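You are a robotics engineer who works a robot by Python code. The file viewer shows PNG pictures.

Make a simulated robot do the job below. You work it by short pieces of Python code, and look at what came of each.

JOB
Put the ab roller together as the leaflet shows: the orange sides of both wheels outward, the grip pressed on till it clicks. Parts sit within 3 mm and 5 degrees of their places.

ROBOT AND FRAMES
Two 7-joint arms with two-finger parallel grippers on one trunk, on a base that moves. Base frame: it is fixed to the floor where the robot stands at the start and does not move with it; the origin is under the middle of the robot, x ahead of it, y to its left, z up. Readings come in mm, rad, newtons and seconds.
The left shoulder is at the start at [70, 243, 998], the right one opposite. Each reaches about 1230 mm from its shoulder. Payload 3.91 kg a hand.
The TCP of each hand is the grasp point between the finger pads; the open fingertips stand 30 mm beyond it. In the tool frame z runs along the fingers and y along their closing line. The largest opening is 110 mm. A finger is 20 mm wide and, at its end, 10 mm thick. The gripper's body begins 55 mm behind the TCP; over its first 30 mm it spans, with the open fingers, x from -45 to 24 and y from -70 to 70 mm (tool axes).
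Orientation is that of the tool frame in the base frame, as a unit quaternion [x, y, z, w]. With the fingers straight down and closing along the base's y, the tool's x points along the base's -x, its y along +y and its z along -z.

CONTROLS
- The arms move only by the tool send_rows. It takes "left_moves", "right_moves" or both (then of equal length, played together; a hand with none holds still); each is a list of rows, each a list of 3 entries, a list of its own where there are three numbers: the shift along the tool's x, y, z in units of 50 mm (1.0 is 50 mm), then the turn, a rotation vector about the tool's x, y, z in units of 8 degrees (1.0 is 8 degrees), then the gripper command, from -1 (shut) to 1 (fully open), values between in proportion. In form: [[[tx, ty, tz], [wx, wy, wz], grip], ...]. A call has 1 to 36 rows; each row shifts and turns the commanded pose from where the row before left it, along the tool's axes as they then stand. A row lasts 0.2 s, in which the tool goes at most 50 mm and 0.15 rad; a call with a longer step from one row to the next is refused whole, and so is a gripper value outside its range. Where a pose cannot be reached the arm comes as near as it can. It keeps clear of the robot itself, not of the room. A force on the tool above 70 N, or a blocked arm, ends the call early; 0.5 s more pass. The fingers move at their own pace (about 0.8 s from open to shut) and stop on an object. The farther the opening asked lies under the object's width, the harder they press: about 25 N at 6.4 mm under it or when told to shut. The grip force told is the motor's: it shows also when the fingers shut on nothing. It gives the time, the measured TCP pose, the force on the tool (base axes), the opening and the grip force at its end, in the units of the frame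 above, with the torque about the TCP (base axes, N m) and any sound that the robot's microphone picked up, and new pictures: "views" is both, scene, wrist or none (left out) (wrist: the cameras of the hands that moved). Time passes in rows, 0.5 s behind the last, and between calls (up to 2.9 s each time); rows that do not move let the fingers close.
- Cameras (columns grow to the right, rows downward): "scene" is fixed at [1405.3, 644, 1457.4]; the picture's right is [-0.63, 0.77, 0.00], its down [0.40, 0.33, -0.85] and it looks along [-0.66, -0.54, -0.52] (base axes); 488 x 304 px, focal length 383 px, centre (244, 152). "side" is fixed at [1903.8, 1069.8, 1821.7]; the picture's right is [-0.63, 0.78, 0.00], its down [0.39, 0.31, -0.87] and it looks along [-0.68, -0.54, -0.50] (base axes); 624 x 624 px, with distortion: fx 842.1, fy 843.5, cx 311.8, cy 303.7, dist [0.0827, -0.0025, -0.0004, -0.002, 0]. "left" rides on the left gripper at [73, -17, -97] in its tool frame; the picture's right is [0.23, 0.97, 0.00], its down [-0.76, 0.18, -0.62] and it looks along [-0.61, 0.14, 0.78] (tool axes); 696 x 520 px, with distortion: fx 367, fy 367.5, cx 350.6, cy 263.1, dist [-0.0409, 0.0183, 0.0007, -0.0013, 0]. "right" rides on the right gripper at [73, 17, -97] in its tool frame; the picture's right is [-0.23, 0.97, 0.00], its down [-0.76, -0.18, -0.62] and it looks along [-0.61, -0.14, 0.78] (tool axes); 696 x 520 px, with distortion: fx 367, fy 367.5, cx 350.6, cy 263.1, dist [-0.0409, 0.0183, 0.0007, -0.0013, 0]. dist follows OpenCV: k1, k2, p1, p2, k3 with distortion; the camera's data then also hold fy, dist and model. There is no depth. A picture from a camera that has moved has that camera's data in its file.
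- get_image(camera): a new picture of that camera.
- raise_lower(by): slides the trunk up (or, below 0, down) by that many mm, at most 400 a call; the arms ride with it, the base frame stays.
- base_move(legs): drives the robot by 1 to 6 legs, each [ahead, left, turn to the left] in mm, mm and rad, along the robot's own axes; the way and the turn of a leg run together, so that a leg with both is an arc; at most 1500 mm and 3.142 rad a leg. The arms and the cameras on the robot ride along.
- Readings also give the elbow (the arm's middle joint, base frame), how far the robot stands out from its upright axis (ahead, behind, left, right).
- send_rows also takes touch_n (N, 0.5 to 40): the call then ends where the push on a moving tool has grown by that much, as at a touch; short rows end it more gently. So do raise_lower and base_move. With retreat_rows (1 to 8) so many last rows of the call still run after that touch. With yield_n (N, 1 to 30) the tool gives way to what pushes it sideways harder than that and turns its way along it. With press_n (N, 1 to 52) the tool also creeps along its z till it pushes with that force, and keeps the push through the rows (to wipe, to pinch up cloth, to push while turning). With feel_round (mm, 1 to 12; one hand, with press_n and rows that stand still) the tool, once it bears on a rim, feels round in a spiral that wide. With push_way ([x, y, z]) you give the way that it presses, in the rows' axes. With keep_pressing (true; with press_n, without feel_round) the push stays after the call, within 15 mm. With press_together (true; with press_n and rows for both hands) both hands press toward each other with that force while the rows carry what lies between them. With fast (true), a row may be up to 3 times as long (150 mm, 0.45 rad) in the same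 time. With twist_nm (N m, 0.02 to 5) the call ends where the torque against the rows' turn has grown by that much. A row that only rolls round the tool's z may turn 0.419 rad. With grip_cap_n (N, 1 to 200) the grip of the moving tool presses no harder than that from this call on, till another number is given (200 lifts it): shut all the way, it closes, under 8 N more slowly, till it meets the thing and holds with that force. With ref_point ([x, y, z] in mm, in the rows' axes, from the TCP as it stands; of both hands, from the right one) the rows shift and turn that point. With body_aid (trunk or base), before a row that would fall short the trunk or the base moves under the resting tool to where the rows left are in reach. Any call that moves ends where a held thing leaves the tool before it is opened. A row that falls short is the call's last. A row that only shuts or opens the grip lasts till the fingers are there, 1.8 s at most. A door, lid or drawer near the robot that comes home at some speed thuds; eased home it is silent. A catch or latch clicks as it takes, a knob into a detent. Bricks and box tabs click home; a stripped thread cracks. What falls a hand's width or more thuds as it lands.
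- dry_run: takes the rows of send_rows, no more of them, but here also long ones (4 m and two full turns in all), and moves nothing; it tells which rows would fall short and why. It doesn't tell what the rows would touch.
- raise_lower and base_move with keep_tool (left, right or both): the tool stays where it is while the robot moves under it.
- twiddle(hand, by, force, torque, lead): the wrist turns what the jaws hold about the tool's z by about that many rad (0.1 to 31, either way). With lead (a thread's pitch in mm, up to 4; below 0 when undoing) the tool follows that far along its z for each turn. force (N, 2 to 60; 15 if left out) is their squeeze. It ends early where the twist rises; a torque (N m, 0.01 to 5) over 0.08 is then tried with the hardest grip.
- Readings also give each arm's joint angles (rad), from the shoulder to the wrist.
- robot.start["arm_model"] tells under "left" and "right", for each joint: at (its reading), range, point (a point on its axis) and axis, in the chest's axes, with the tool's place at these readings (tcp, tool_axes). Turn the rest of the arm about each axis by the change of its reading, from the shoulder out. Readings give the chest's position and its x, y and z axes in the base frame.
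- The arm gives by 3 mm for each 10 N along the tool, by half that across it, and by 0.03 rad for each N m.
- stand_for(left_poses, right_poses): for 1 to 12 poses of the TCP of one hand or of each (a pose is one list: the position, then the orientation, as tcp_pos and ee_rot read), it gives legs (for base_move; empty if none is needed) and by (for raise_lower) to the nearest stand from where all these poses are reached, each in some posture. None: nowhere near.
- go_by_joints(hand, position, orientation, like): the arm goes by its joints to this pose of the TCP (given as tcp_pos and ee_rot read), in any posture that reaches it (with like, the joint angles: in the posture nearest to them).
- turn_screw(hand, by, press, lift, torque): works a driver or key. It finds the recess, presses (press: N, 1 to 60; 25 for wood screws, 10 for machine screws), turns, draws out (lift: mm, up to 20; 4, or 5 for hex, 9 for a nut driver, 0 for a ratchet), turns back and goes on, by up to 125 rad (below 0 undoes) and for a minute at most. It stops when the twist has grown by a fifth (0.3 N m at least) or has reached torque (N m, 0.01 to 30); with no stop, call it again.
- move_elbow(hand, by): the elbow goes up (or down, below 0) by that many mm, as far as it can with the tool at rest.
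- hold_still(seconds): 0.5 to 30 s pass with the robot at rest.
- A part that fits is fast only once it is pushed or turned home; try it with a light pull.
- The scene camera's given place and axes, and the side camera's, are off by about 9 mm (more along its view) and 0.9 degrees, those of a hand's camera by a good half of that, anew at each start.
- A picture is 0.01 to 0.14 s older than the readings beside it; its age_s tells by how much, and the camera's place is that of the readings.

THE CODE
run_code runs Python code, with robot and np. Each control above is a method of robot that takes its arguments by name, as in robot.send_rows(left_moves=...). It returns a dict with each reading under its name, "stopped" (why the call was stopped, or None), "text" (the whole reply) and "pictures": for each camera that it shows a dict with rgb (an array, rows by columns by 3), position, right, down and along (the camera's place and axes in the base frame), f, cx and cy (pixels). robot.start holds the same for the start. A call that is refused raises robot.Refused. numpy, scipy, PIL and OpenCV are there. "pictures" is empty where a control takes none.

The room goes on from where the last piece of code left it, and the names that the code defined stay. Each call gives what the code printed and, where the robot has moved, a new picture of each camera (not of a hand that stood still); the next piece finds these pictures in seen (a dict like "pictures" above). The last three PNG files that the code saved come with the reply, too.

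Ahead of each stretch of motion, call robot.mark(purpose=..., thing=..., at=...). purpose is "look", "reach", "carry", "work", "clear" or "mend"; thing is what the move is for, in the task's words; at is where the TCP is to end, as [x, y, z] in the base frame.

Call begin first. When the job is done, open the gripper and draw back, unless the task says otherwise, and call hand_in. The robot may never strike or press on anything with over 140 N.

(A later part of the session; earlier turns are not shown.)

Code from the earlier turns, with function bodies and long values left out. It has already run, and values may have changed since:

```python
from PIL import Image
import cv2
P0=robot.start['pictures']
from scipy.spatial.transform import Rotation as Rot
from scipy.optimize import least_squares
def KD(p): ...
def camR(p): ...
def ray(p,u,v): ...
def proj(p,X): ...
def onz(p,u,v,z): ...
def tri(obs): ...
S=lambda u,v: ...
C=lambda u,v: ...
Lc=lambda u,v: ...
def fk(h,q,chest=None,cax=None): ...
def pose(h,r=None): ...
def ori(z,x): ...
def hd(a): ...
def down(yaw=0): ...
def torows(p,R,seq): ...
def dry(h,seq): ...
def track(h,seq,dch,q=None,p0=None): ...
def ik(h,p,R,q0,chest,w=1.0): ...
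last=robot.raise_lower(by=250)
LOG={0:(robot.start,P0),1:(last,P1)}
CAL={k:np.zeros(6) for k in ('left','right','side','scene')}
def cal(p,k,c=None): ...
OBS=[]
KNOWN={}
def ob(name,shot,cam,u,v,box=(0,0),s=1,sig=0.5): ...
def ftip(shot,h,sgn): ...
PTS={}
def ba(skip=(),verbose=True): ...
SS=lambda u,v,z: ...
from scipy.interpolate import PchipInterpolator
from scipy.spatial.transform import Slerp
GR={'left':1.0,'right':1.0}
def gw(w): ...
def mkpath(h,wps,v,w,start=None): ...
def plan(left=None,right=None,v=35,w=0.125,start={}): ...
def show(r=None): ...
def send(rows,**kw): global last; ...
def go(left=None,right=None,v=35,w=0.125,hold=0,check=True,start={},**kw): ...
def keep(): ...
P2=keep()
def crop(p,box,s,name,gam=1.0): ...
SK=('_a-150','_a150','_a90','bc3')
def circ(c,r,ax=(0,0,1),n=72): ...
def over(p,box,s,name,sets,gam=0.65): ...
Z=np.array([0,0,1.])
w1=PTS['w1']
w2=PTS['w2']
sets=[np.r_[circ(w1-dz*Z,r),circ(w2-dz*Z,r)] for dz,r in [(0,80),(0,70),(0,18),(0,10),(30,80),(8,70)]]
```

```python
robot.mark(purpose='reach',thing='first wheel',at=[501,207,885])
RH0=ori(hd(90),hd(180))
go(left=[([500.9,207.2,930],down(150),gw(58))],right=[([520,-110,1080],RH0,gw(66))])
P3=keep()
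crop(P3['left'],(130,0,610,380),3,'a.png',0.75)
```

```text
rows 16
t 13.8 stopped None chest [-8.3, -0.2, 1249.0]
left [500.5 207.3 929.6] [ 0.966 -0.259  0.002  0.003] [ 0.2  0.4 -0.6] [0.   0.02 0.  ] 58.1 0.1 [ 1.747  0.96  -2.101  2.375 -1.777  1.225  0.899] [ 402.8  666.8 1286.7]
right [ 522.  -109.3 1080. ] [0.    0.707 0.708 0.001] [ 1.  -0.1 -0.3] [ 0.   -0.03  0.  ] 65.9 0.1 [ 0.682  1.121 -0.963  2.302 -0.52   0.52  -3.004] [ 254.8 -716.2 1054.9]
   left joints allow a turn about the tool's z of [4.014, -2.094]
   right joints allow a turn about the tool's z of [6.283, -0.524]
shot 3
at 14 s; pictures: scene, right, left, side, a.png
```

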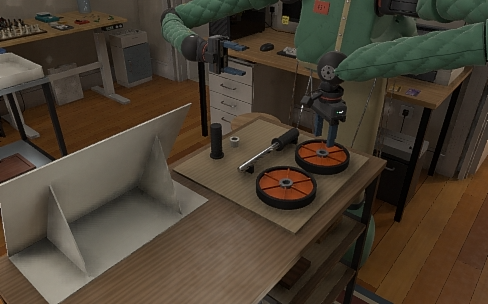

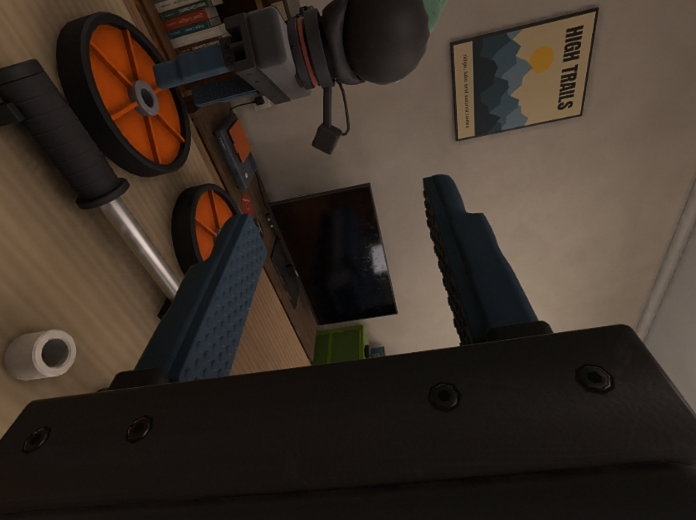

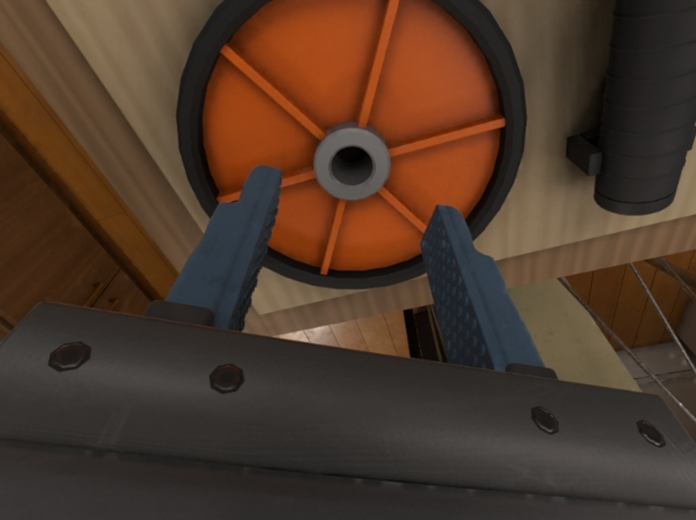

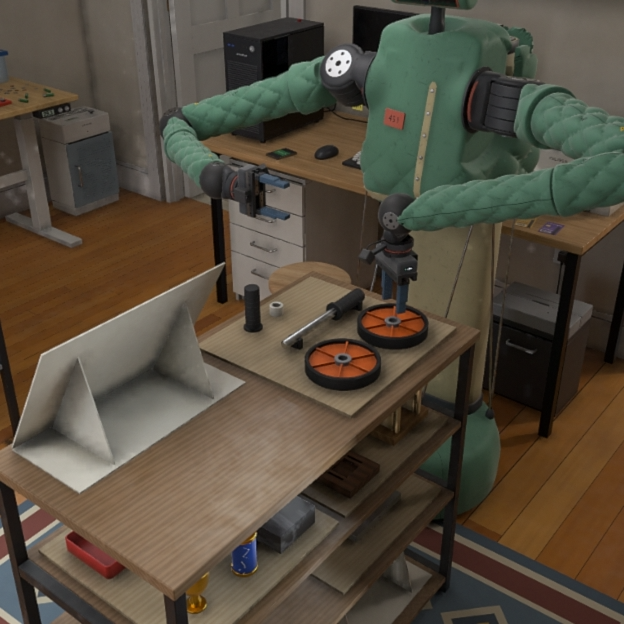

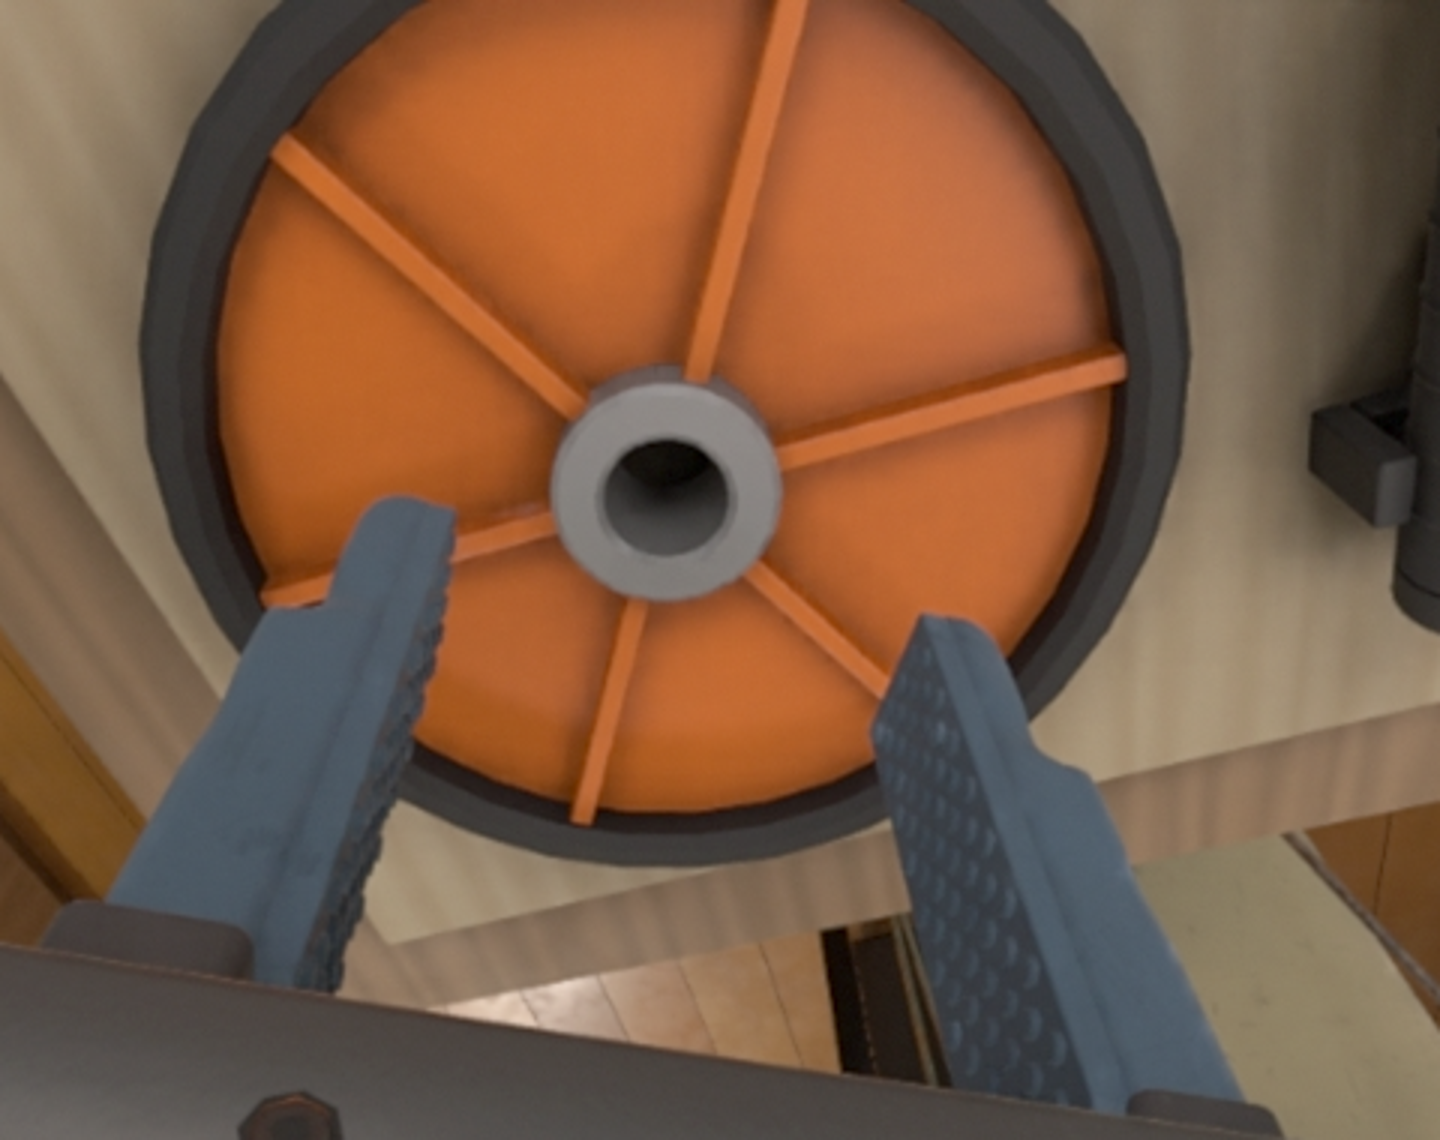

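```python
for nm,uv in {'w1':(667,497),'_a30':(279,145),'_a-90':(1126,365),'_a150':(581,822),'bc2':(391,944)}.items(): ob(nm,3,'left',*uv,(130,0),3)
crop(P3['right'],(0,0,280,220),5,'a.png',0.6)
crop(P3['right'],(0,290,140,400),8,'b.png',0.6)
ba(skip=('_a-150','_a90','bc3'))
p,R=pose('left');pc=cal(P3['left'],'left')
print((proj(pc,p+R.apply([[10,29,30],[-10,29,30],[10,-29,30]]))+.5-[130,0])*3)
for h in ('left','right'):
    p,R=pose(h); print(h,R.inv().apply(P3[h]['position']-p),np.round(R.inv().as_matrix()@camR(P3[h]),4).T.ravel())
crop(P3['right'],(180,150,520,330),4,'c.png',0.5)
```

```text
left [-2.64   1.375  3.958] [-6.464 -0.537 -3.399] sd [1.285 1.276 1.213] [2.861 2.793 2.995]
right [ 2.04  -3.079  3.593] [ 0.541 -4.732 -4.361] sd [1.952 2.17  1.66 ] [3.921 3.55  3.467]
side [3.801 5.943 2.693] [10.915 10.009  4.895] sd [4.041 3.96  2.225] [2.359 2.294 1.376]
scene [0.047 1.287 5.964] [-0.458  2.197 -6.705] sd [3.719 3.989 3.085] [3.865 3.526 3.149]
bc1 [812.7 315.7 830. ] [0.9 0.9 1.3]
bc2 [394.8 311.2 831.6] [1.2 0.9 1.5]
bc4 [ 817.7 -102.5  829.6] [1.6 1.5 1.8]
griptop [682.9 -52.2 935.5] [1.3 1.2 1.3]
sp [599.5 -52.5 855.6] [1.3 1.1 1.6]
st [848.1  73.1 823.9] [1.1 1.2 1.4]
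sttop [ 848.6   32.6 1087.4] [1.1 1.2 1.2]
w1 [501.1 207.  861.5] [0.9 0.8 1.4]
w2 [695.4 209.2 861.2] [0.8 0.8 1.2]
0 left rms 0.17 [] [ 0.217 -0.174 -0.11   0.     0.     0.   ]
1 left rms 0.22 [] [-0.154  0.142  0.113 -0.001 -0.     0.   ]
0 side rms 0.25 [] 0
0 scene rms 0.23 [] 0
1 side rms 0.45 [] 0
2 left rms 0.22 [] [-0.155 -0.17   0.006  0.    -0.    -0.   ]
2 right rms 0.35 [] [ 0.054 -0.076  0.051  0.    -0.    -0.   ]
2 side rms 0.38 [] 0
3 left rms 0.1 [] [ 0.025  0.243  0.047 -0.     0.    -0.   ]
[[908.883 606.258]
 [856.485 730.013]
 [454.2   507.752]]
left [ 74.915 -15.501 -95.87 ] [ 0.227  0.974 -0.    -0.761  0.177 -0.625 -0.608  0.142  0.781]
right [ 73.935  18.544 -98.679] [-0.228  0.974  0.001 -0.761 -0.178 -0.623 -0.607 -0.143  0.782]
at 14 s; pictures: a.png, b.png, c.png
```

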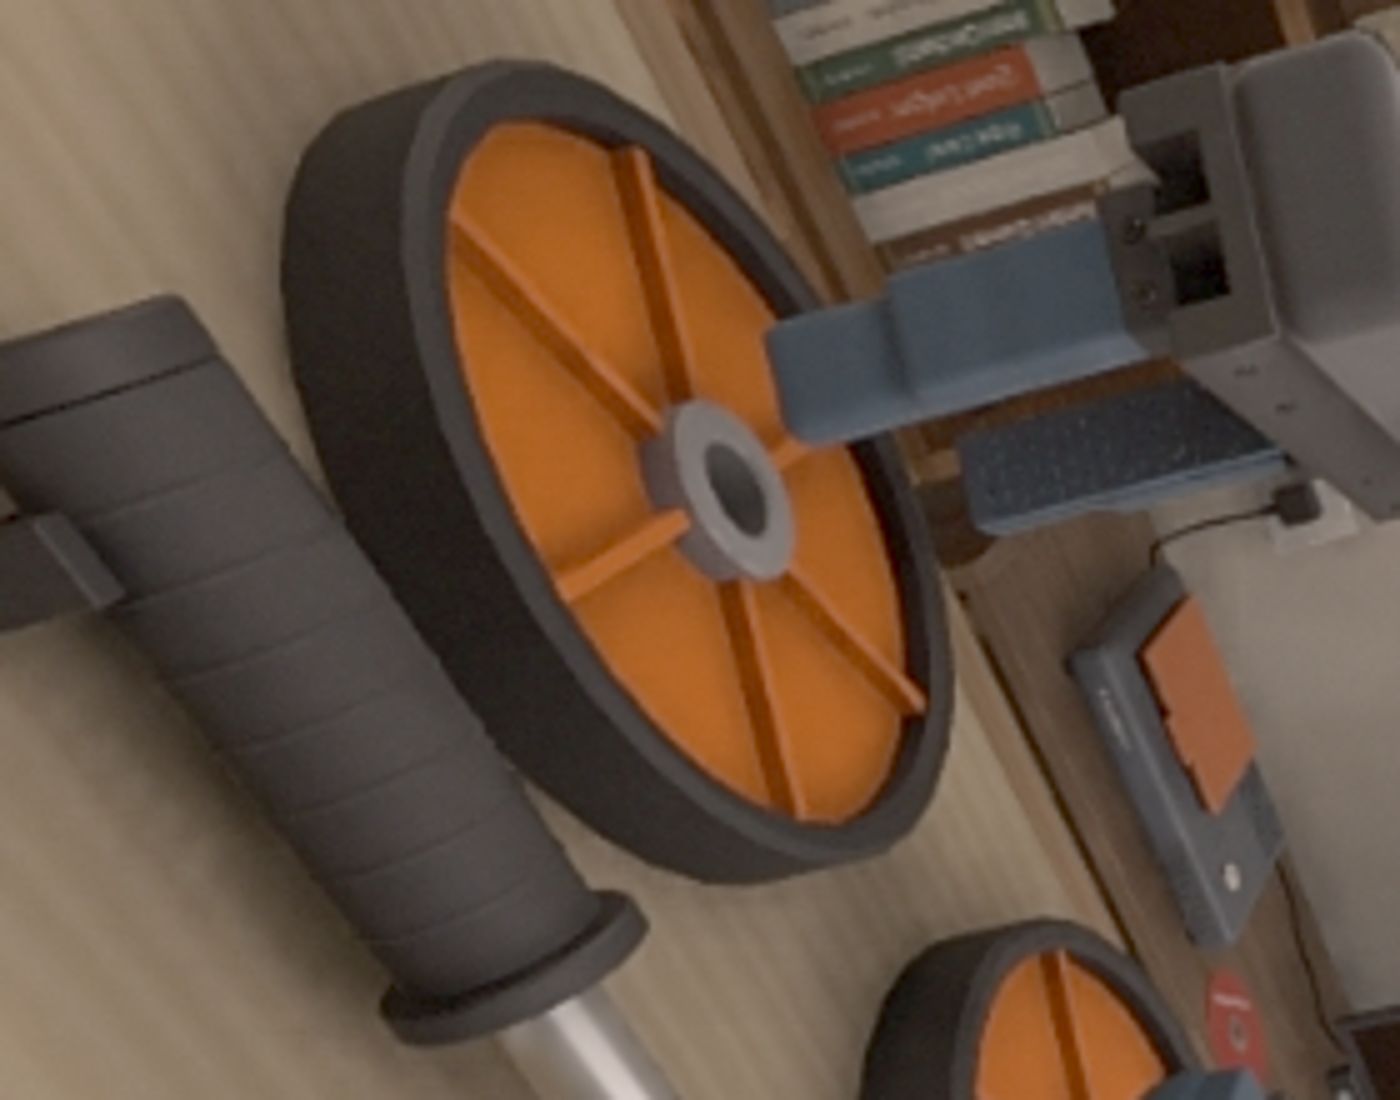

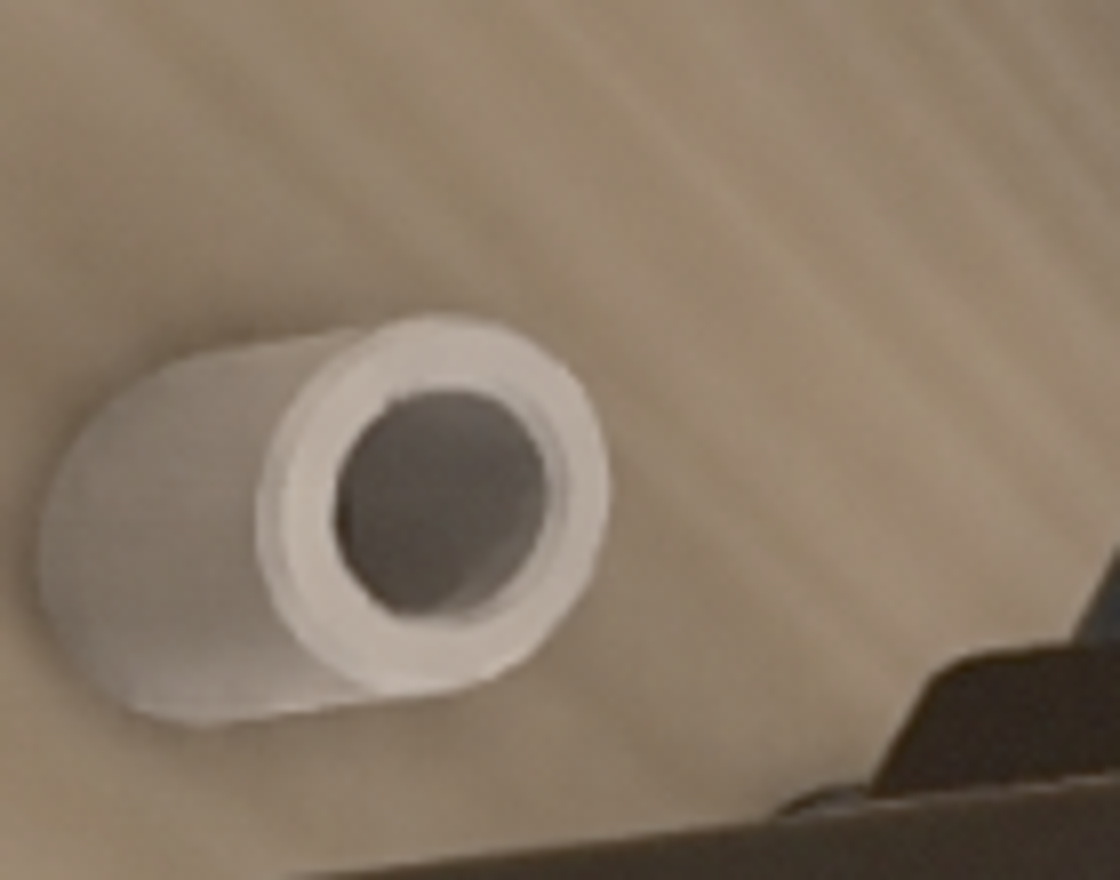

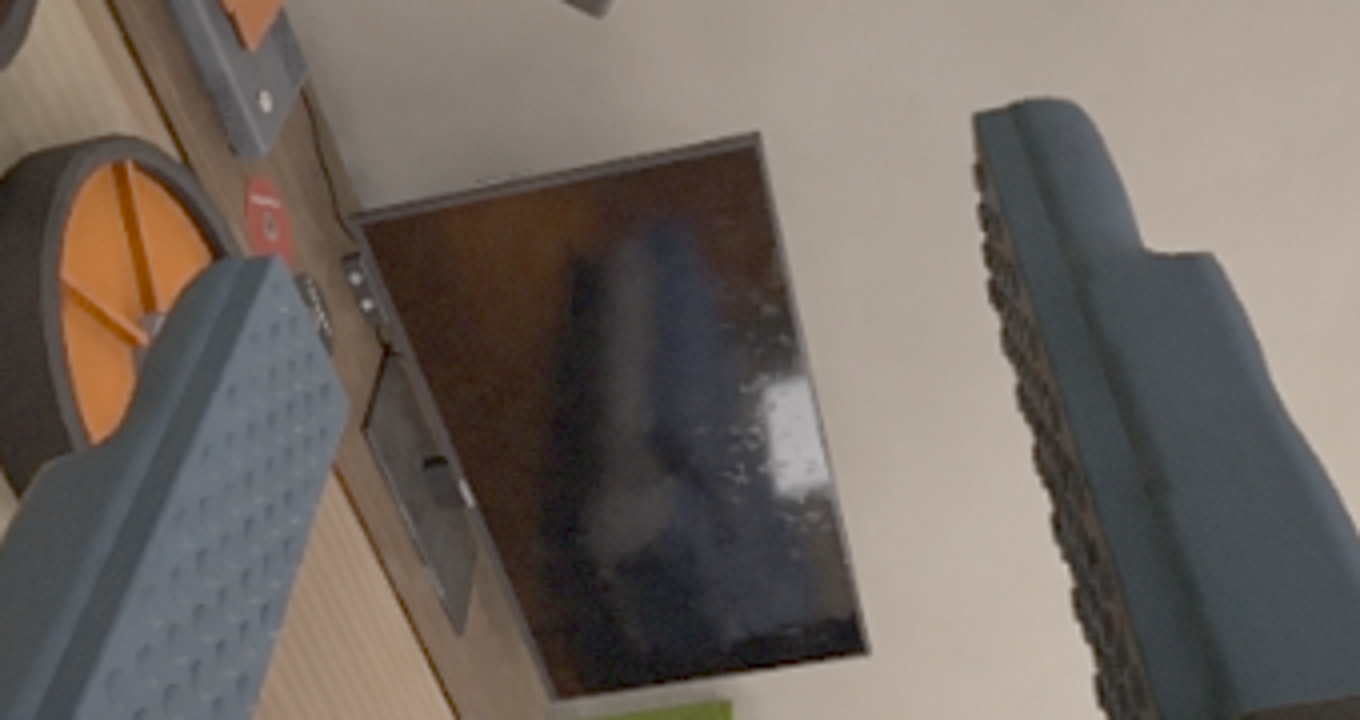

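```python
for nm,uv in {'w1':(738,489),'_a150':(638,148),'_a30':(922,707),'_a-30':(800,817),'_a-90':(560,591),'_a-150':(450,208),'_b150':(1060,951)}.items(): ob(nm,3,'right',*uv,(0,0),5)
ob('sp',3,'right',444,505,(0,290),8)
MP={'left':np.array([73.3,-17.15,-97.2]),'right':np.array([73.3,17.15,-97.2])};MR={}
for h,s in (('left',1),('right',-1)):
    a=np.array([-0.6068,0.142*s,0.782]);a/=np.linalg.norm(a);r=np.array([0.2279*s,0.9737,0]);r-=a*(a@r);r/=np.linalg.norm(r);MR[h]=np.stack([r,np.cross(a,r),a],1)
def cpose(h,p=None):
    p=p or robot.get_image(camera=h)['pictures'][h]
    R=Rot.from_matrix(camR(p)@MR[h].T);return np.array(p['position'])-R.apply(MP[h]),R
for k in LOG:
    for h in ('left','right'):
        a,Ra=cpose(h,LOG[k][1][h]);b,Rb=pose(h,LOG[k][0]);print(k,h,a,b-a,(Rb*Ra.inv()).as_rotvec()*1000)
        for sgn in (1,-1): KNOWN[f'f{k}{h}{sgn}']=a+Ra.apply([0,sgn*(LOG[k][0][h+'_gripper_width']/2+5),30])
ba(skip=('bc3',))
for h,pts,box,s in (('left',[[10,29,30],[-10,29,30],[10,-29,30]],[130,0],3),('right',[[10,-33,30],[-10,-33,30],[10,33,30]],[180,150],4)):
    p,R=cpose(h,P3[h]);print((proj(cal(P3[h],h),p+R.apply(pts))+.5-box)*s)
```

```text
0 left [ 600.69   438.714 1179.368] [-0.49   1.586  2.032] [-1.419 -2.296  1.086]
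0 right [ 865.29  -183.028 1137.824] [ 0.51   0.628 -1.024] [-1.771 -4.199  1.483]
1 left [ 600.289  439.232 1428.188] [0.611 0.968 1.012] [-1.411 -0.024 -0.533]
1 right [ 867.183 -181.78  1385.668] [-0.383 -0.72  -0.168] [-2.248 -3.485  0.095]
2 left [ 545.37   277.262 1080.859] [0.13  1.738 0.341] [ 1.507 -1.055 -1.257]
2 right [ 539.497 -109.169 1171.102] [-1.197  0.469 -1.202] [-3.072  1.761 -0.532]
3 left [500.923 205.138 928.418] [-0.423  2.162  1.182] [-0.327 -1.73   0.708]
3 right [ 521.364 -110.793 1081.324] [ 0.636  1.493 -1.324] [ 0.831  0.191 -0.007]
left [-2.419  0.477  3.29 ] [-8.103  0.145 -7.35 ] sd [1.203 1.191 0.999] [2.766 2.453 2.551]
right [ 3.467 -1.177  3.688] [-2.151 -4.83  -8.919] sd [1.26  1.309 1.153] [2.822 2.605 2.511]
side [5.298 9.334 6.214] [13.25   8.822  5.588] sd [3.856 4.015 2.159] [2.362 2.187 1.339]
scene [1.66  1.817 6.337] [ 0.893  0.263 -6.478] sd [3.579 3.979 2.948] [3.831 3.378 3.051]
bc1 [813.  315.8 831.3] [0.8 0.8 1.1]
bc2 [396.1 310.2 832.9] [1.1 0.8 1.4]
bc4 [ 819.2 -101.2  832.4] [1.4 1.2 1.5]
griptop [684.5 -51.2 937.6] [1.  0.9 1. ]
sp [601.7 -52.  858.5] [1.  0.8 1.1]
st [849.1  73.9 826.1] [1.  1.  1.1]
sttop [ 849.5   33.4 1088.6] [1.  1.1 1. ]
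w1 [502.4 206.7 862.7] [0.8 0.7 1.1]
w2 [696.1 209.2 862.6] [0.7 0.7 1. ]
0 left rms 0.22 [] [ 0.138 -0.028 -0.12  -0.     0.    -0.   ]
1 left rms 0.24 [] [-0.088  0.107  0.116 -0.001 -0.     0.   ]
0 side rms 0.25 [] 0
0 scene rms 0.23 [] 0
1 side rms 0.44 [] 0
2 left rms 0.44 [('_a-150', array([-0. , -1.6]))] [ 0.013 -0.319  0.142  0.001  0.    -0.   ]
2 right rms 0.35 [] [-0.022 -0.165  0.173  0.001 -0.001 -0.001]
2 side rms 0.37 [] 0
3 left rms 0.12 [] [-0.125  0.245 -0.089 -0.    -0.     0.   ]
3 right rms 0.5 [] [ 0.106  0.132 -0.119 -0.001  0.001  0.   ]
[[920.523 602.183]
 [867.005 725.277]
 [470.409 501.797]]
[[301.429 230.766]
 [373.926 393.729]
 [987.068  90.741]]
at 14 s; pictures: none, as the robot has not moved
```

```python
FOBS=[]
def fob(h,w,sx,sy,u,v,box,s): FOBS.append((h,w,sx,sy,box[0]+u/s-.5,box[1]+v/s-.5))
fob('left',58.1,1,1,921,615,(130,0),3);fob('left',58.1,-1,1,873,733,(130,0),3);fob('left',58.1,1,-1,456,511,(130,0),3);fob('left',110,1,-1,833,619,(0,0),4)
fob('right',65.9,1,-1,281,255,(180,150),4);fob('right',65.9,-1,-1,349,405,(180,150),4);fob('right',65.9,1,1,973,113,(180,150),4);fob('right',81.8,1,1,541,697,(310,0),4)
def toolcam(h,c=None):
    p=dict(P0[h]);p['position']=MP[h];p['right'],p['down'],p['along']=MR[h].T;return cal(p,h,c)
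FG=np.array([28.,9.5,0.5])
def ba(skip=('bc3',),verbose=True):
    global FG
    obs=[o for o in OBS if o[0] not in skip]
    names=sorted({o[0] for o in obs if o[0] not in KNOWN});cams=list(CAL)
    shots=sorted({(o[1],o[2]) for o in obs if o[2] in('left','right')})
    X0=[PTS.get(n) if n in PTS else onz(cal(LOG[o[1]][1][o[2]],o[2]),o[3],o[4],840) for n in names for o in [next(o for o in obs if o[0]==n)]]
    x0=np.r_[np.concatenate([CAL[k] for k in cams]),np.zeros(6*len(shots)),np.ravel(X0),FG]
    grp={}
    for o in obs: grp.setdefault((o[1],o[2]),[]).append(o)
    def f(x,rep=False):
        c={k:x[6*i:6*i+6] for i,k in enumerate(cams)};e={k:x[24+6*i:30+6*i] for i,k in enumerate(shots)};g=x[-3:]
        X=dict(zip(names,x[24+6*len(shots):-3].reshape(-1,3)));X.update({k:v+(30-g[0])*Z for k,v in KNOWN.items()});r=[]
        for (s,k),os in grp.items():
            p=cal(LOG[s][1][k],k,c[k]+e.get((s,k),0));d=proj(p,[X[o[0]] for o in os])-np.array([o[3:5] for o in os])
            r.append((d/np.array([[o[5]] for o in os])).ravel())
            if rep: print(s,k,'rms',np.sqrt((d**2).mean()).round(2),[(o[0],dd.round(1)) for o,dd in zip(os,d) if np.linalg.norm(dd)>1.2],np.round(e.get((s,k),0),4))
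        for h in ('left','right'):
            os=[o for o in FOBS if o[0]==h];d=proj(toolcam(h,c[h]),[[o[2]*g[1],o[3]*(o[1]/2+g[2]),g[0]] for o in os])-np.array([o[4:6] for o in os]);r.append(d.ravel()/0.7)
            if rep: print(h,'fingers',d.round(1).ravel())
        for k in cams: r.append(c[k]/(np.r_[3,3,4,.006,.006,.006] if k in('left','right') else np.r_[6,6,10,.011,.011,.011]))
        for k in shots: r.append(e[k]/np.r_[.3,.3,.3,.0008,.0008,.0008])
        r.append((g-[29,9.5,0])/[2,1,1])
        return np.concatenate(r)
    s=least_squares(f,x0,x_scale='jac',loss='soft_l1',f_scale=2);x=s.x;FG=x[-3:];print('finger',FG)
    cov=np.linalg.pinv(s.jac.T@s.jac);sd=np.sqrt(np.diag(cov))
    for i,k in enumerate(cams): CAL[k]=x[6*i:6*i+6]; print(k,CAL[k][:3],CAL[k][3:]*1000,'sd',sd[6*i:6*i+3],sd[6*i+3:6*i+6]*1000)
    for i,n in enumerate(names):
        j=24+6*len(shots)+3*i;PTS[n]=x[j:j+3]
        if verbose and not n.startswith('_'): print(n,PTS[n].round(1),sd[j:j+3].round(1))
    f(x,True)
ba()
w1=PTS['w1']
sets=[circ(w1-dz*Z,r) for dz,r in [(3,80),(2,70),(0,18),(0,9.5),(28,80),(9,19),(9,70)]]
over(cal(P3['right'],'right'),(40,0,210,190),6,'a.png',sets,0.55)
over(cal(P3['left'],'left'),(290,110,410,220),9,'b.png',sets)
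```

```text
finger [28.547  9.415  0.598]
left [-1.514  0.133  3.861] [-8.041 -1.688 -8.41 ] sd [0.259 0.564 0.621] [1.66  1.453 1.691]
right [ 6.039 -2.408  2.678] [ -5.108  -9.531 -11.9  ] sd [0.319 0.619 0.597] [1.923 1.679 1.6  ]
side [5.165 5.627 4.457] [11.477  8.845  6.131] sd [3.728 3.74  2.154] [2.109 2.092 1.248]
scene [1.908 1.123 6.737] [ 0.563 -0.005 -4.823] sd [3.54  3.948 2.869] [3.756 3.299 2.958]
bc1 [812.8 315.3 831.2] [0.7 0.7 1. ]
bc2 [395.7 310.  832.3] [0.9 0.6 1.2]
bc4 [ 819.1 -101.4  833.5] [1.2 0.9 1.4]
griptop [684.3 -50.8 938. ] [0.8 0.6 1. ]
sp [601.8 -52.3 858.4] [0.6 0.6 1. ]
st [848.9  73.6 826.6] [0.9 0.8 1. ]
sttop [ 849.3   33.5 1089.1] [0.9 1.  1.1]
w1 [502.2 206.3 862.2] [0.4 0.4 0.9]
w2 [695.8 209.  862.6] [0.6 0.6 0.9]
0 left rms 0.26 [] [-0.008 -0.051 -0.101  0.    -0.    -0.   ]
1 left rms 0.23 [] [-0.004  0.07   0.038 -0.001  0.    -0.   ]
0 side rms 0.27 [] 0
0 scene rms 0.25 [] 0
1 side rms 0.4 [] 0
2 left rms 0.37 [('_a-150', array([ 0. , -1.2]))] [ 0.105 -0.152 -0.006  0.     0.    -0.   ]
2 right rms 0.36 [] [-0.172 -0.052  0.056  0.    -0.001 -0.   ]
2 side rms 0.45 [] 0
3 left rms 0.15 [] [-0.168  0.278 -0.012 -0.    -0.     0.   ]
3 right rms 0.54 [('_a-90', array([-0.2,  1.3]))] [ 0.036  0.029  0.06  -0.     0.     0.   ]
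left fingers [ 0.3  0.  -0.8 -0.5  0.2  0.3  0.2 -0.1]
right fingers [-0.4 -0.4  0.1  0.   0.2  0.3  0.4 -0. ]
at 14 s; pictures: a.png, b.png
```

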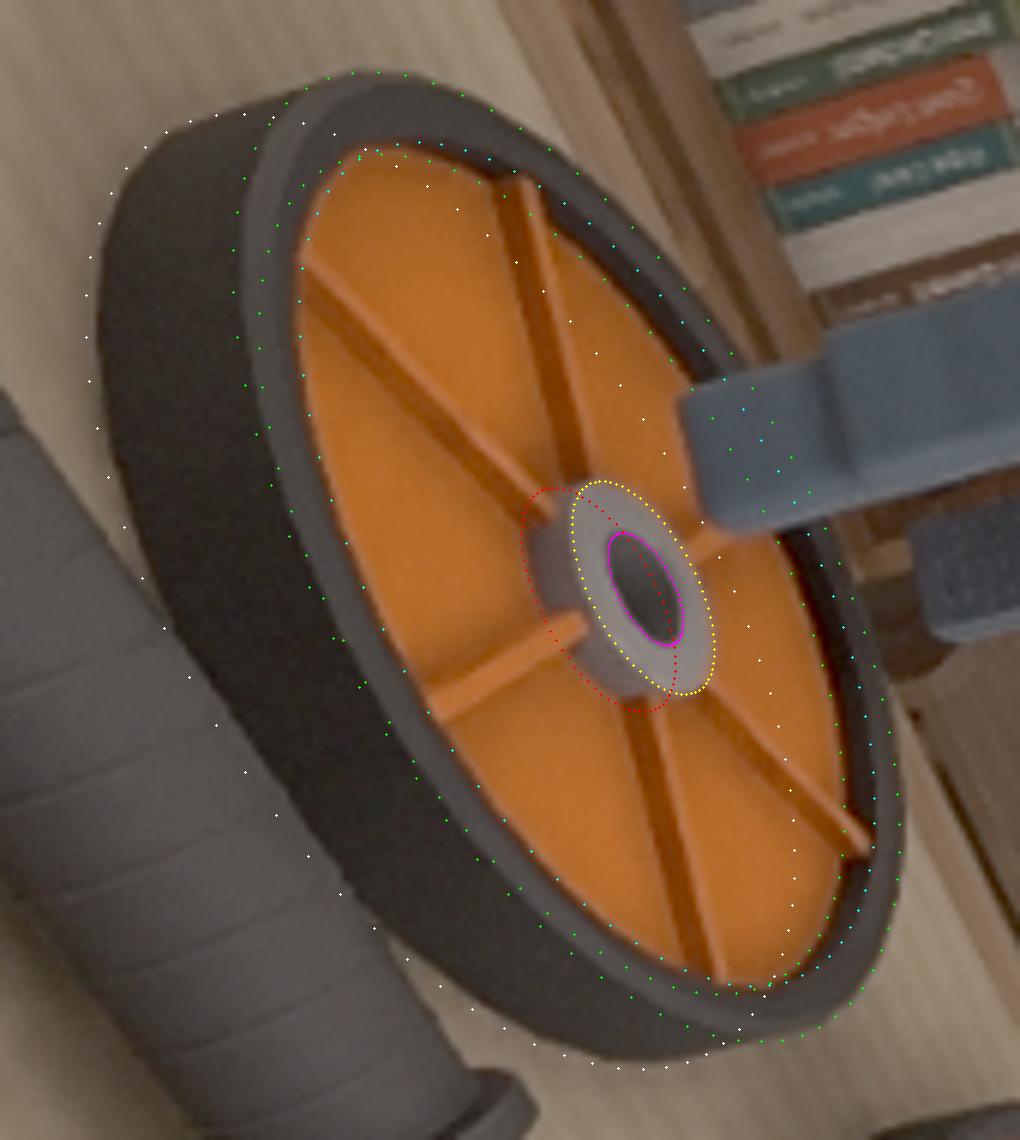

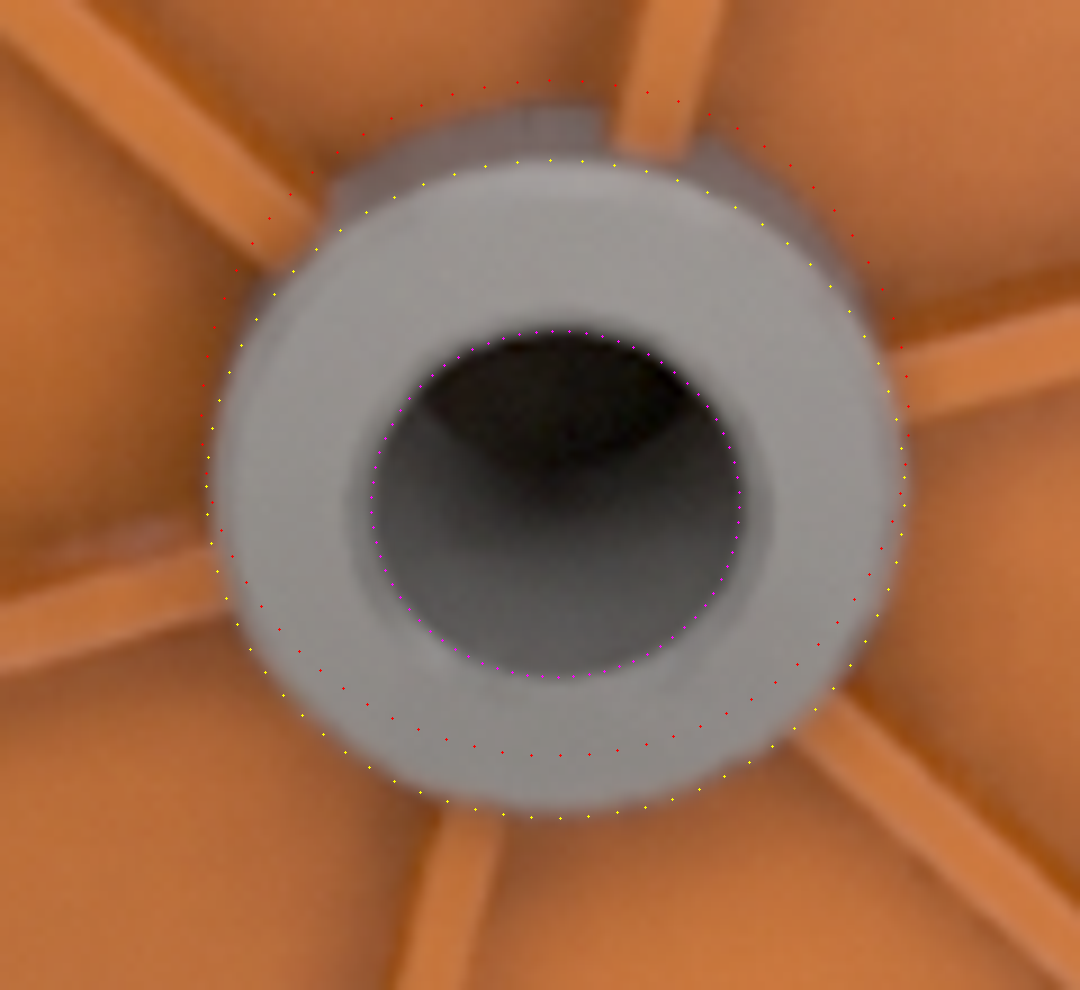

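```python
_go=go
def go(left=None,right=None,**kw):
    st={h:cpose(h) for h,x in (('left',left),('right',right)) if x}
    r=_go(left,right,start=st,**kw)
    for h in st:
        p,R=cpose(h);x=(left if h=='left' else right)[-1];print('  true',h,p,'err',p-np.array(x[0]),'' if x[1] is None else (R*x[1].inv()).as_rotvec()*1000)
    return r
go(left=[([502.2,206.3,900],down(150),gw(54)),([502.2,206.3,882.5],down(150),gw(54))],v=8,touch_n=3)
P4=keep()
crop(P4['left'],(200,130,520,360),4,'a.png',0.75)
crop(P4['right'],(60,20,260,170),6,'b.png',0.55)
```

```text
rows 9
t 16.4 stopped None chest [-8.4, -1.1, 1246.8]
left [501.3 209.  883.7] [ 0.966 -0.257  0.     0.001] [ 0.6  0.4 -0.1] [0.02 0.02 0.01] 54.9 0.0 [ 1.691  0.937 -2.143  2.342 -1.854  1.183  0.92 ] [ 416.3  659.9 1265.2]
right [ 521.9 -109.4 1080.1] [0.    0.707 0.708 0.001] [ 0.   1.  -0.3] [ 0.    0.01 -0.03] 65.9 0.0 [ 0.688  1.122 -0.963  2.306 -0.52   0.518 -2.998] [ 250.6 -719.6 1056.1]
   left joints allow a turn about the tool's z of [4.014, -2.094]
  true left [502.354 207.317 882.532] err [0.154 1.017 0.032] [0.048 1.811 5.339]
shot 4
at 16 s; pictures: scene, left, side, a.png, b.png
```

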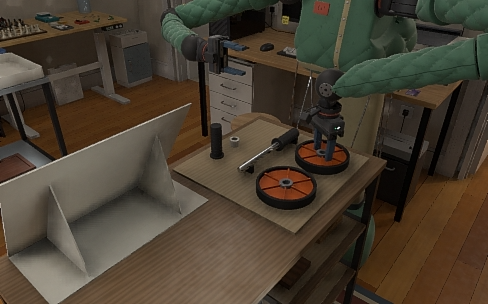

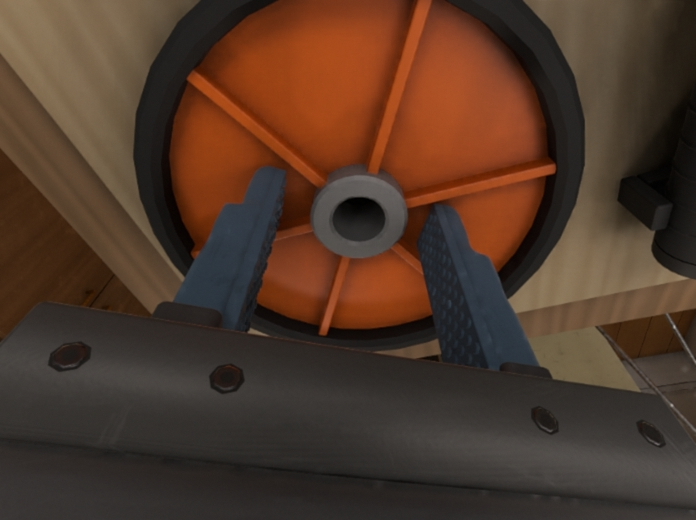

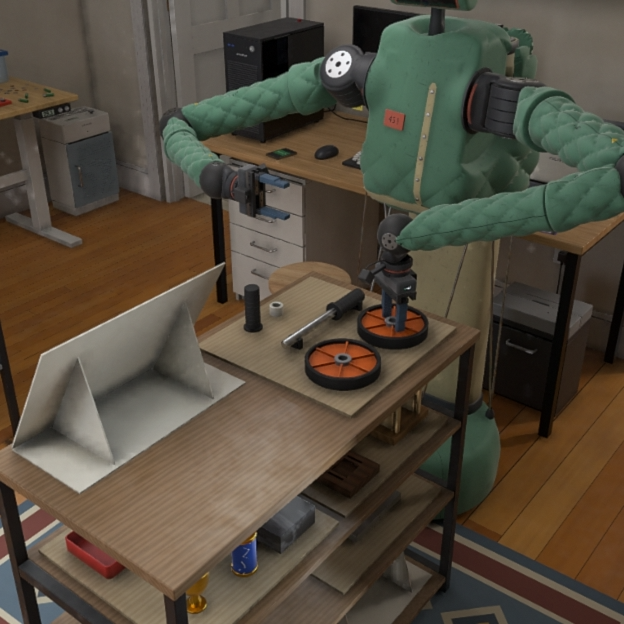

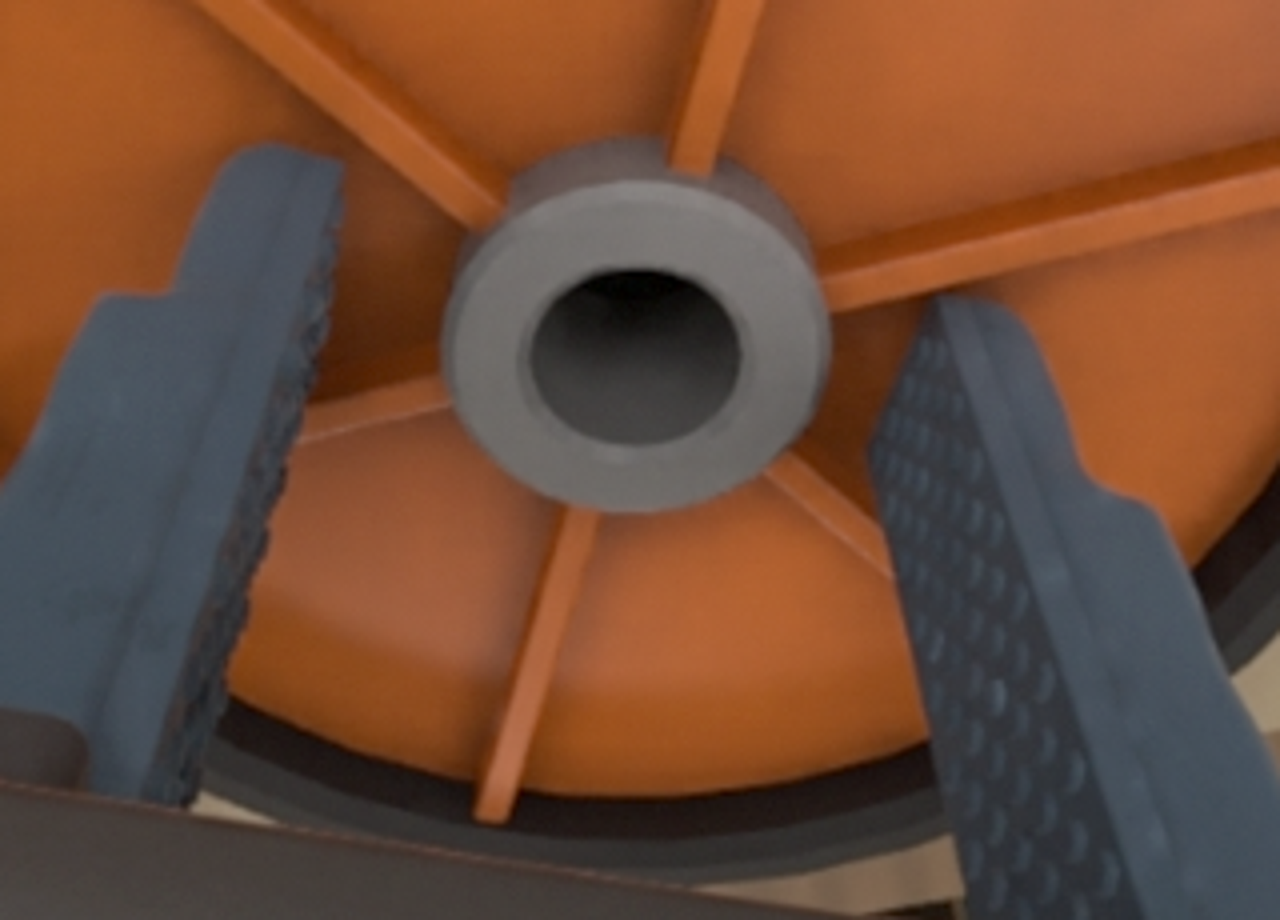

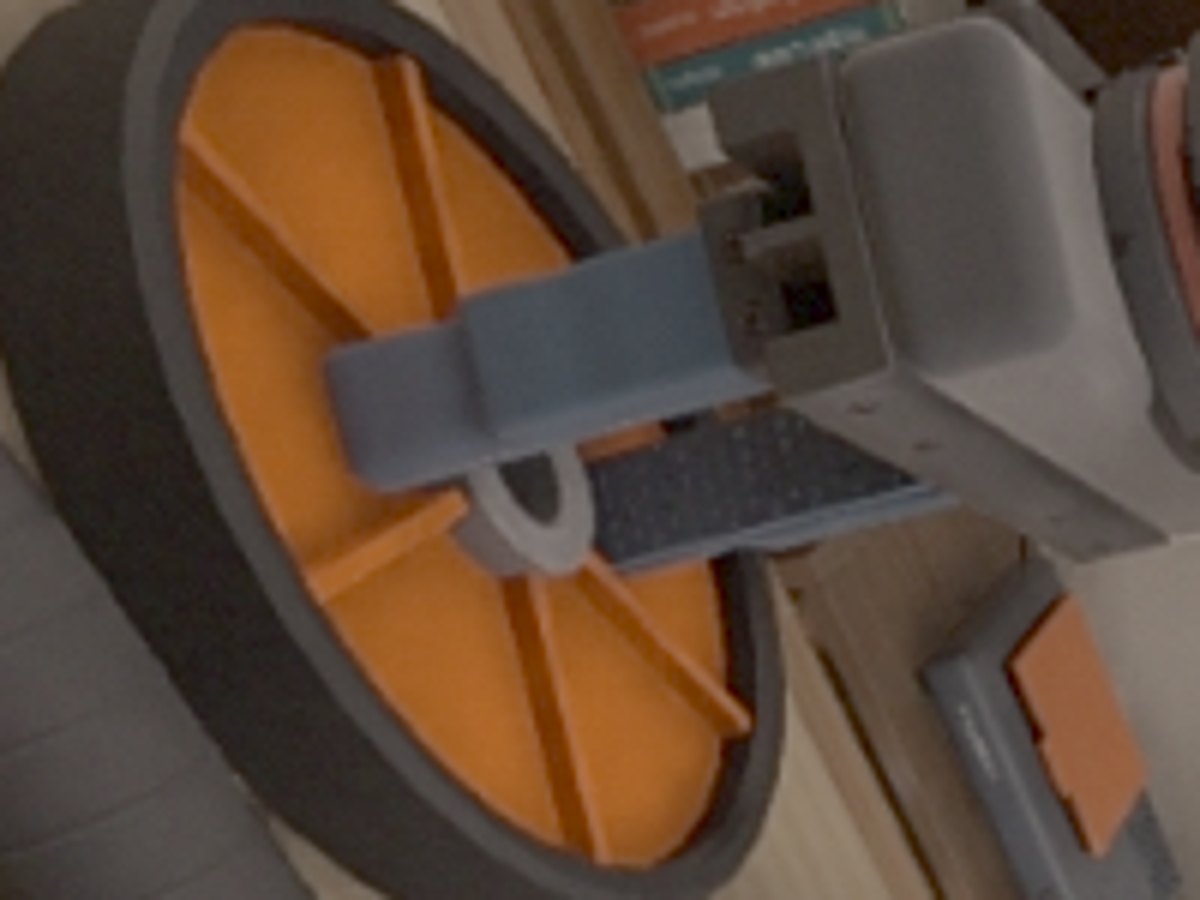

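```python
ob('w1',4,'left',637,355,(200,130),4);ob('_a150',4,'left',490,822,(200,130),4)
ba(verbose=False);print(PTS['w1'])
def grip(h,g,n=1,**kw): return send({h+'_moves':[[[0,0,0],[0,0,0],g]]*n},**kw)
p,R=cpose('left');print('depth',PTS['w1'][2]-(p[2]-FG[0]))
if PTS['w1'][2]-(p[2]-FG[0])>6.5:
    grip('left',-1)
    robot.mark(purpose='carry',thing='first wheel',at=[520,76,1116])
    go(left=[(p+[0,0,45],R)],v=15,hold=2)
```

```text
finger [28.418  9.392  0.561]
left [-1.528  0.298  3.908] [-7.409 -1.565 -8.784] sd [0.256 0.549 0.614] [1.608 1.446 1.66 ]
right [ 6.078 -2.352  2.757] [ -5.15   -9.783 -12.125] sd [0.31  0.617 0.591] [1.926 1.618 1.531]
side [5.23  4.966 4.152] [11.093  8.767  6.307] sd [3.728 3.662 2.132] [2.066 2.092 1.233]
scene [1.979 0.96  6.7  ] [ 0.352 -0.164 -4.502] sd [3.543 3.939 2.868] [3.747 3.299 2.936]
0 left rms 0.26 [] [-0.02  -0.05  -0.108  0.    -0.    -0.   ]
1 left rms 0.23 [] [-0.007  0.095  0.048 -0.001  0.    -0.   ]
0 side rms 0.28 [] 0
0 scene rms 0.26 [] 0
1 side rms 0.39 [] 0
2 left rms 0.36 [('_a-150', array([ 0. , -1.2]))] [ 0.119 -0.172 -0.028  0.     0.    -0.   ]
2 right rms 0.36 [] [-0.168 -0.061  0.064  0.    -0.001 -0.   ]
2 side rms 0.47 [] 0
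3 left rms 0.16 [] [-0.127  0.132 -0.078 -0.    -0.     0.   ]
3 right rms 0.55 [('_a-90', array([-0.3,  1.4]))] [ 0.036  0.033  0.056 -0.     0.     0.   ]
4 left rms 0.3 [] [-0.054  0.193  0.094 -0.    -0.     0.   ]
left fingers [ 0.3  0.  -0.8 -0.5  0.3  0.2  0.2 -0.2]
right fingers [-0.4 -0.4  0.1 -0.   0.2  0.4  0.5  0. ]
[502.314 206.214 861.903]
depth 7.78906257866106
t 17.4 stopped None chest [-8.5, -1.1, 1246.8]
left [502.4 208.9 883.8] [ 0.966 -0.257  0.001  0.001] [-0.3  0.6  1.5] [-0.05  0.04  0.  ] 35.7 25.2 [ 1.693  0.935 -2.142  2.342 -1.855  1.185  0.922] [ 419.2  661.8 1265.8]
right [ 522.1 -109.4 1079.9] [0.    0.707 0.708 0.001] [0.8 0.5 0.2] [-0.04  0.   -0.03] 65.9 0.0 [ 0.686  1.122 -0.963  2.304 -0.52   0.52  -2.998] [ 252.7 -718.2 1056. ]
   left_mean force [-0.06, 0.3, 0.82]
   right_mean force [-0.04, 0.08, 0.09]
   left joints allow a turn about the tool's z of [4.014, -2.094]
rows 7
t 19.0 stopped None chest [-7.8, 0.6, 1250.2]
left [504.4 209.  927.5] [ 0.966 -0.257  0.     0.001] [ 0.2  0.8 -2.6] [-0.03 -0.02  0.  ] 35.7 25.0 [ 1.745  0.955 -2.107  2.367 -1.78   1.227  0.902] [ 406.7  667.1 1291.2]
right [ 522.8 -109.2 1081. ] [0.    0.707 0.708 0.001] [ 0.7 -0.6  0.6] [ 0.01  0.   -0.02] 65.9 0.1 [ 0.681  1.119 -0.965  2.3   -0.522  0.52  -3.004] [ 253.  -715.5 1056. ]
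   left_mean force [-0.01, 0.27, -1.51]
   right_mean force [-0.26, -0.27, 0.3]
   left joints allow a turn about the tool's z of [3.84, -2.094]
  true left [504.202 206.886 926.311] err [ 1.848 -0.431 -1.221] [-1.01  -2.761 -3.697]
at 19 s; pictures: scene, left, side
```

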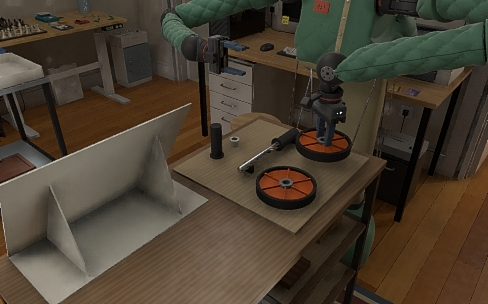

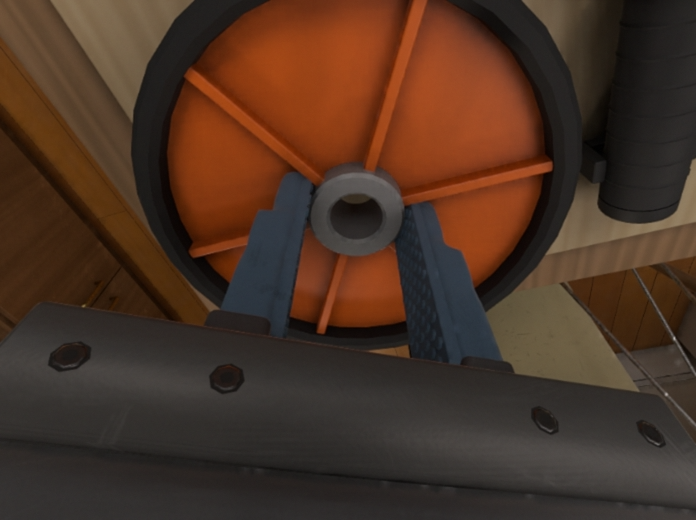

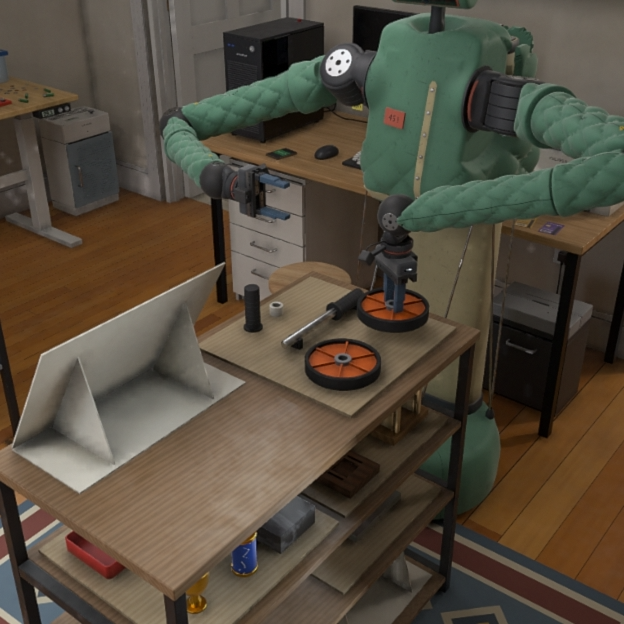

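```python
go(left=[([512,160,1050],down(165)),([521,76,1117],down(180))],v=28)
P5=keep()
p,R=cpose('left');hub=p+R.apply([0,0,20.6]);n=-R.apply(Z)
sets=[circ(hub-dz*n,r,n) for dz,r in [(3,79.5),(2,70),(0,18),(0,9.5),(27,79.5),(30,18)]]
over(cal(P5['right'],'right'),(200,0,520,300),4,'a.png',sets,0.55)
```

```text
rows 12
t 20.3 stopped stopped in row 5 (left hand): the held thing left the tool; the commanded pose is now the measured one chest [-7.4, -0.9, 1248.4]
left [ 507.2  179.4 1015.7] [ 0.985 -0.17  -0.004 -0.002] [ 0.4 -0.4 -0.2] [0. 0. 0.] 0.0 17.9 [ 1.862  0.922 -2.011  2.389 -1.588  1.309  1.087] [ 413.7  653.7 1333.3]
right [ 523.3 -109.2 1079.6] [0.    0.707 0.708 0.001] [ 0.  -1.   0.9] [-0.01  0.   -0.02] 65.9 0.1 [ 0.684  1.119 -0.963  2.302 -0.522  0.518 -3.   ] [ 252.3 -718.3 1056.2]
   left joints allow a turn about the tool's z of [4.014, -1.92]
   heard thud
   stopped in row 5 (left hand) the held thing left the tool; the commanded pose is now the measured one
  true left [ 506.451  178.579 1014.87 ] err [ -14.549  102.579 -102.13 ] [   1.58     6.341 -345.978]
shot 5
at 20 s; pictures: scene, left, side, a.png
```

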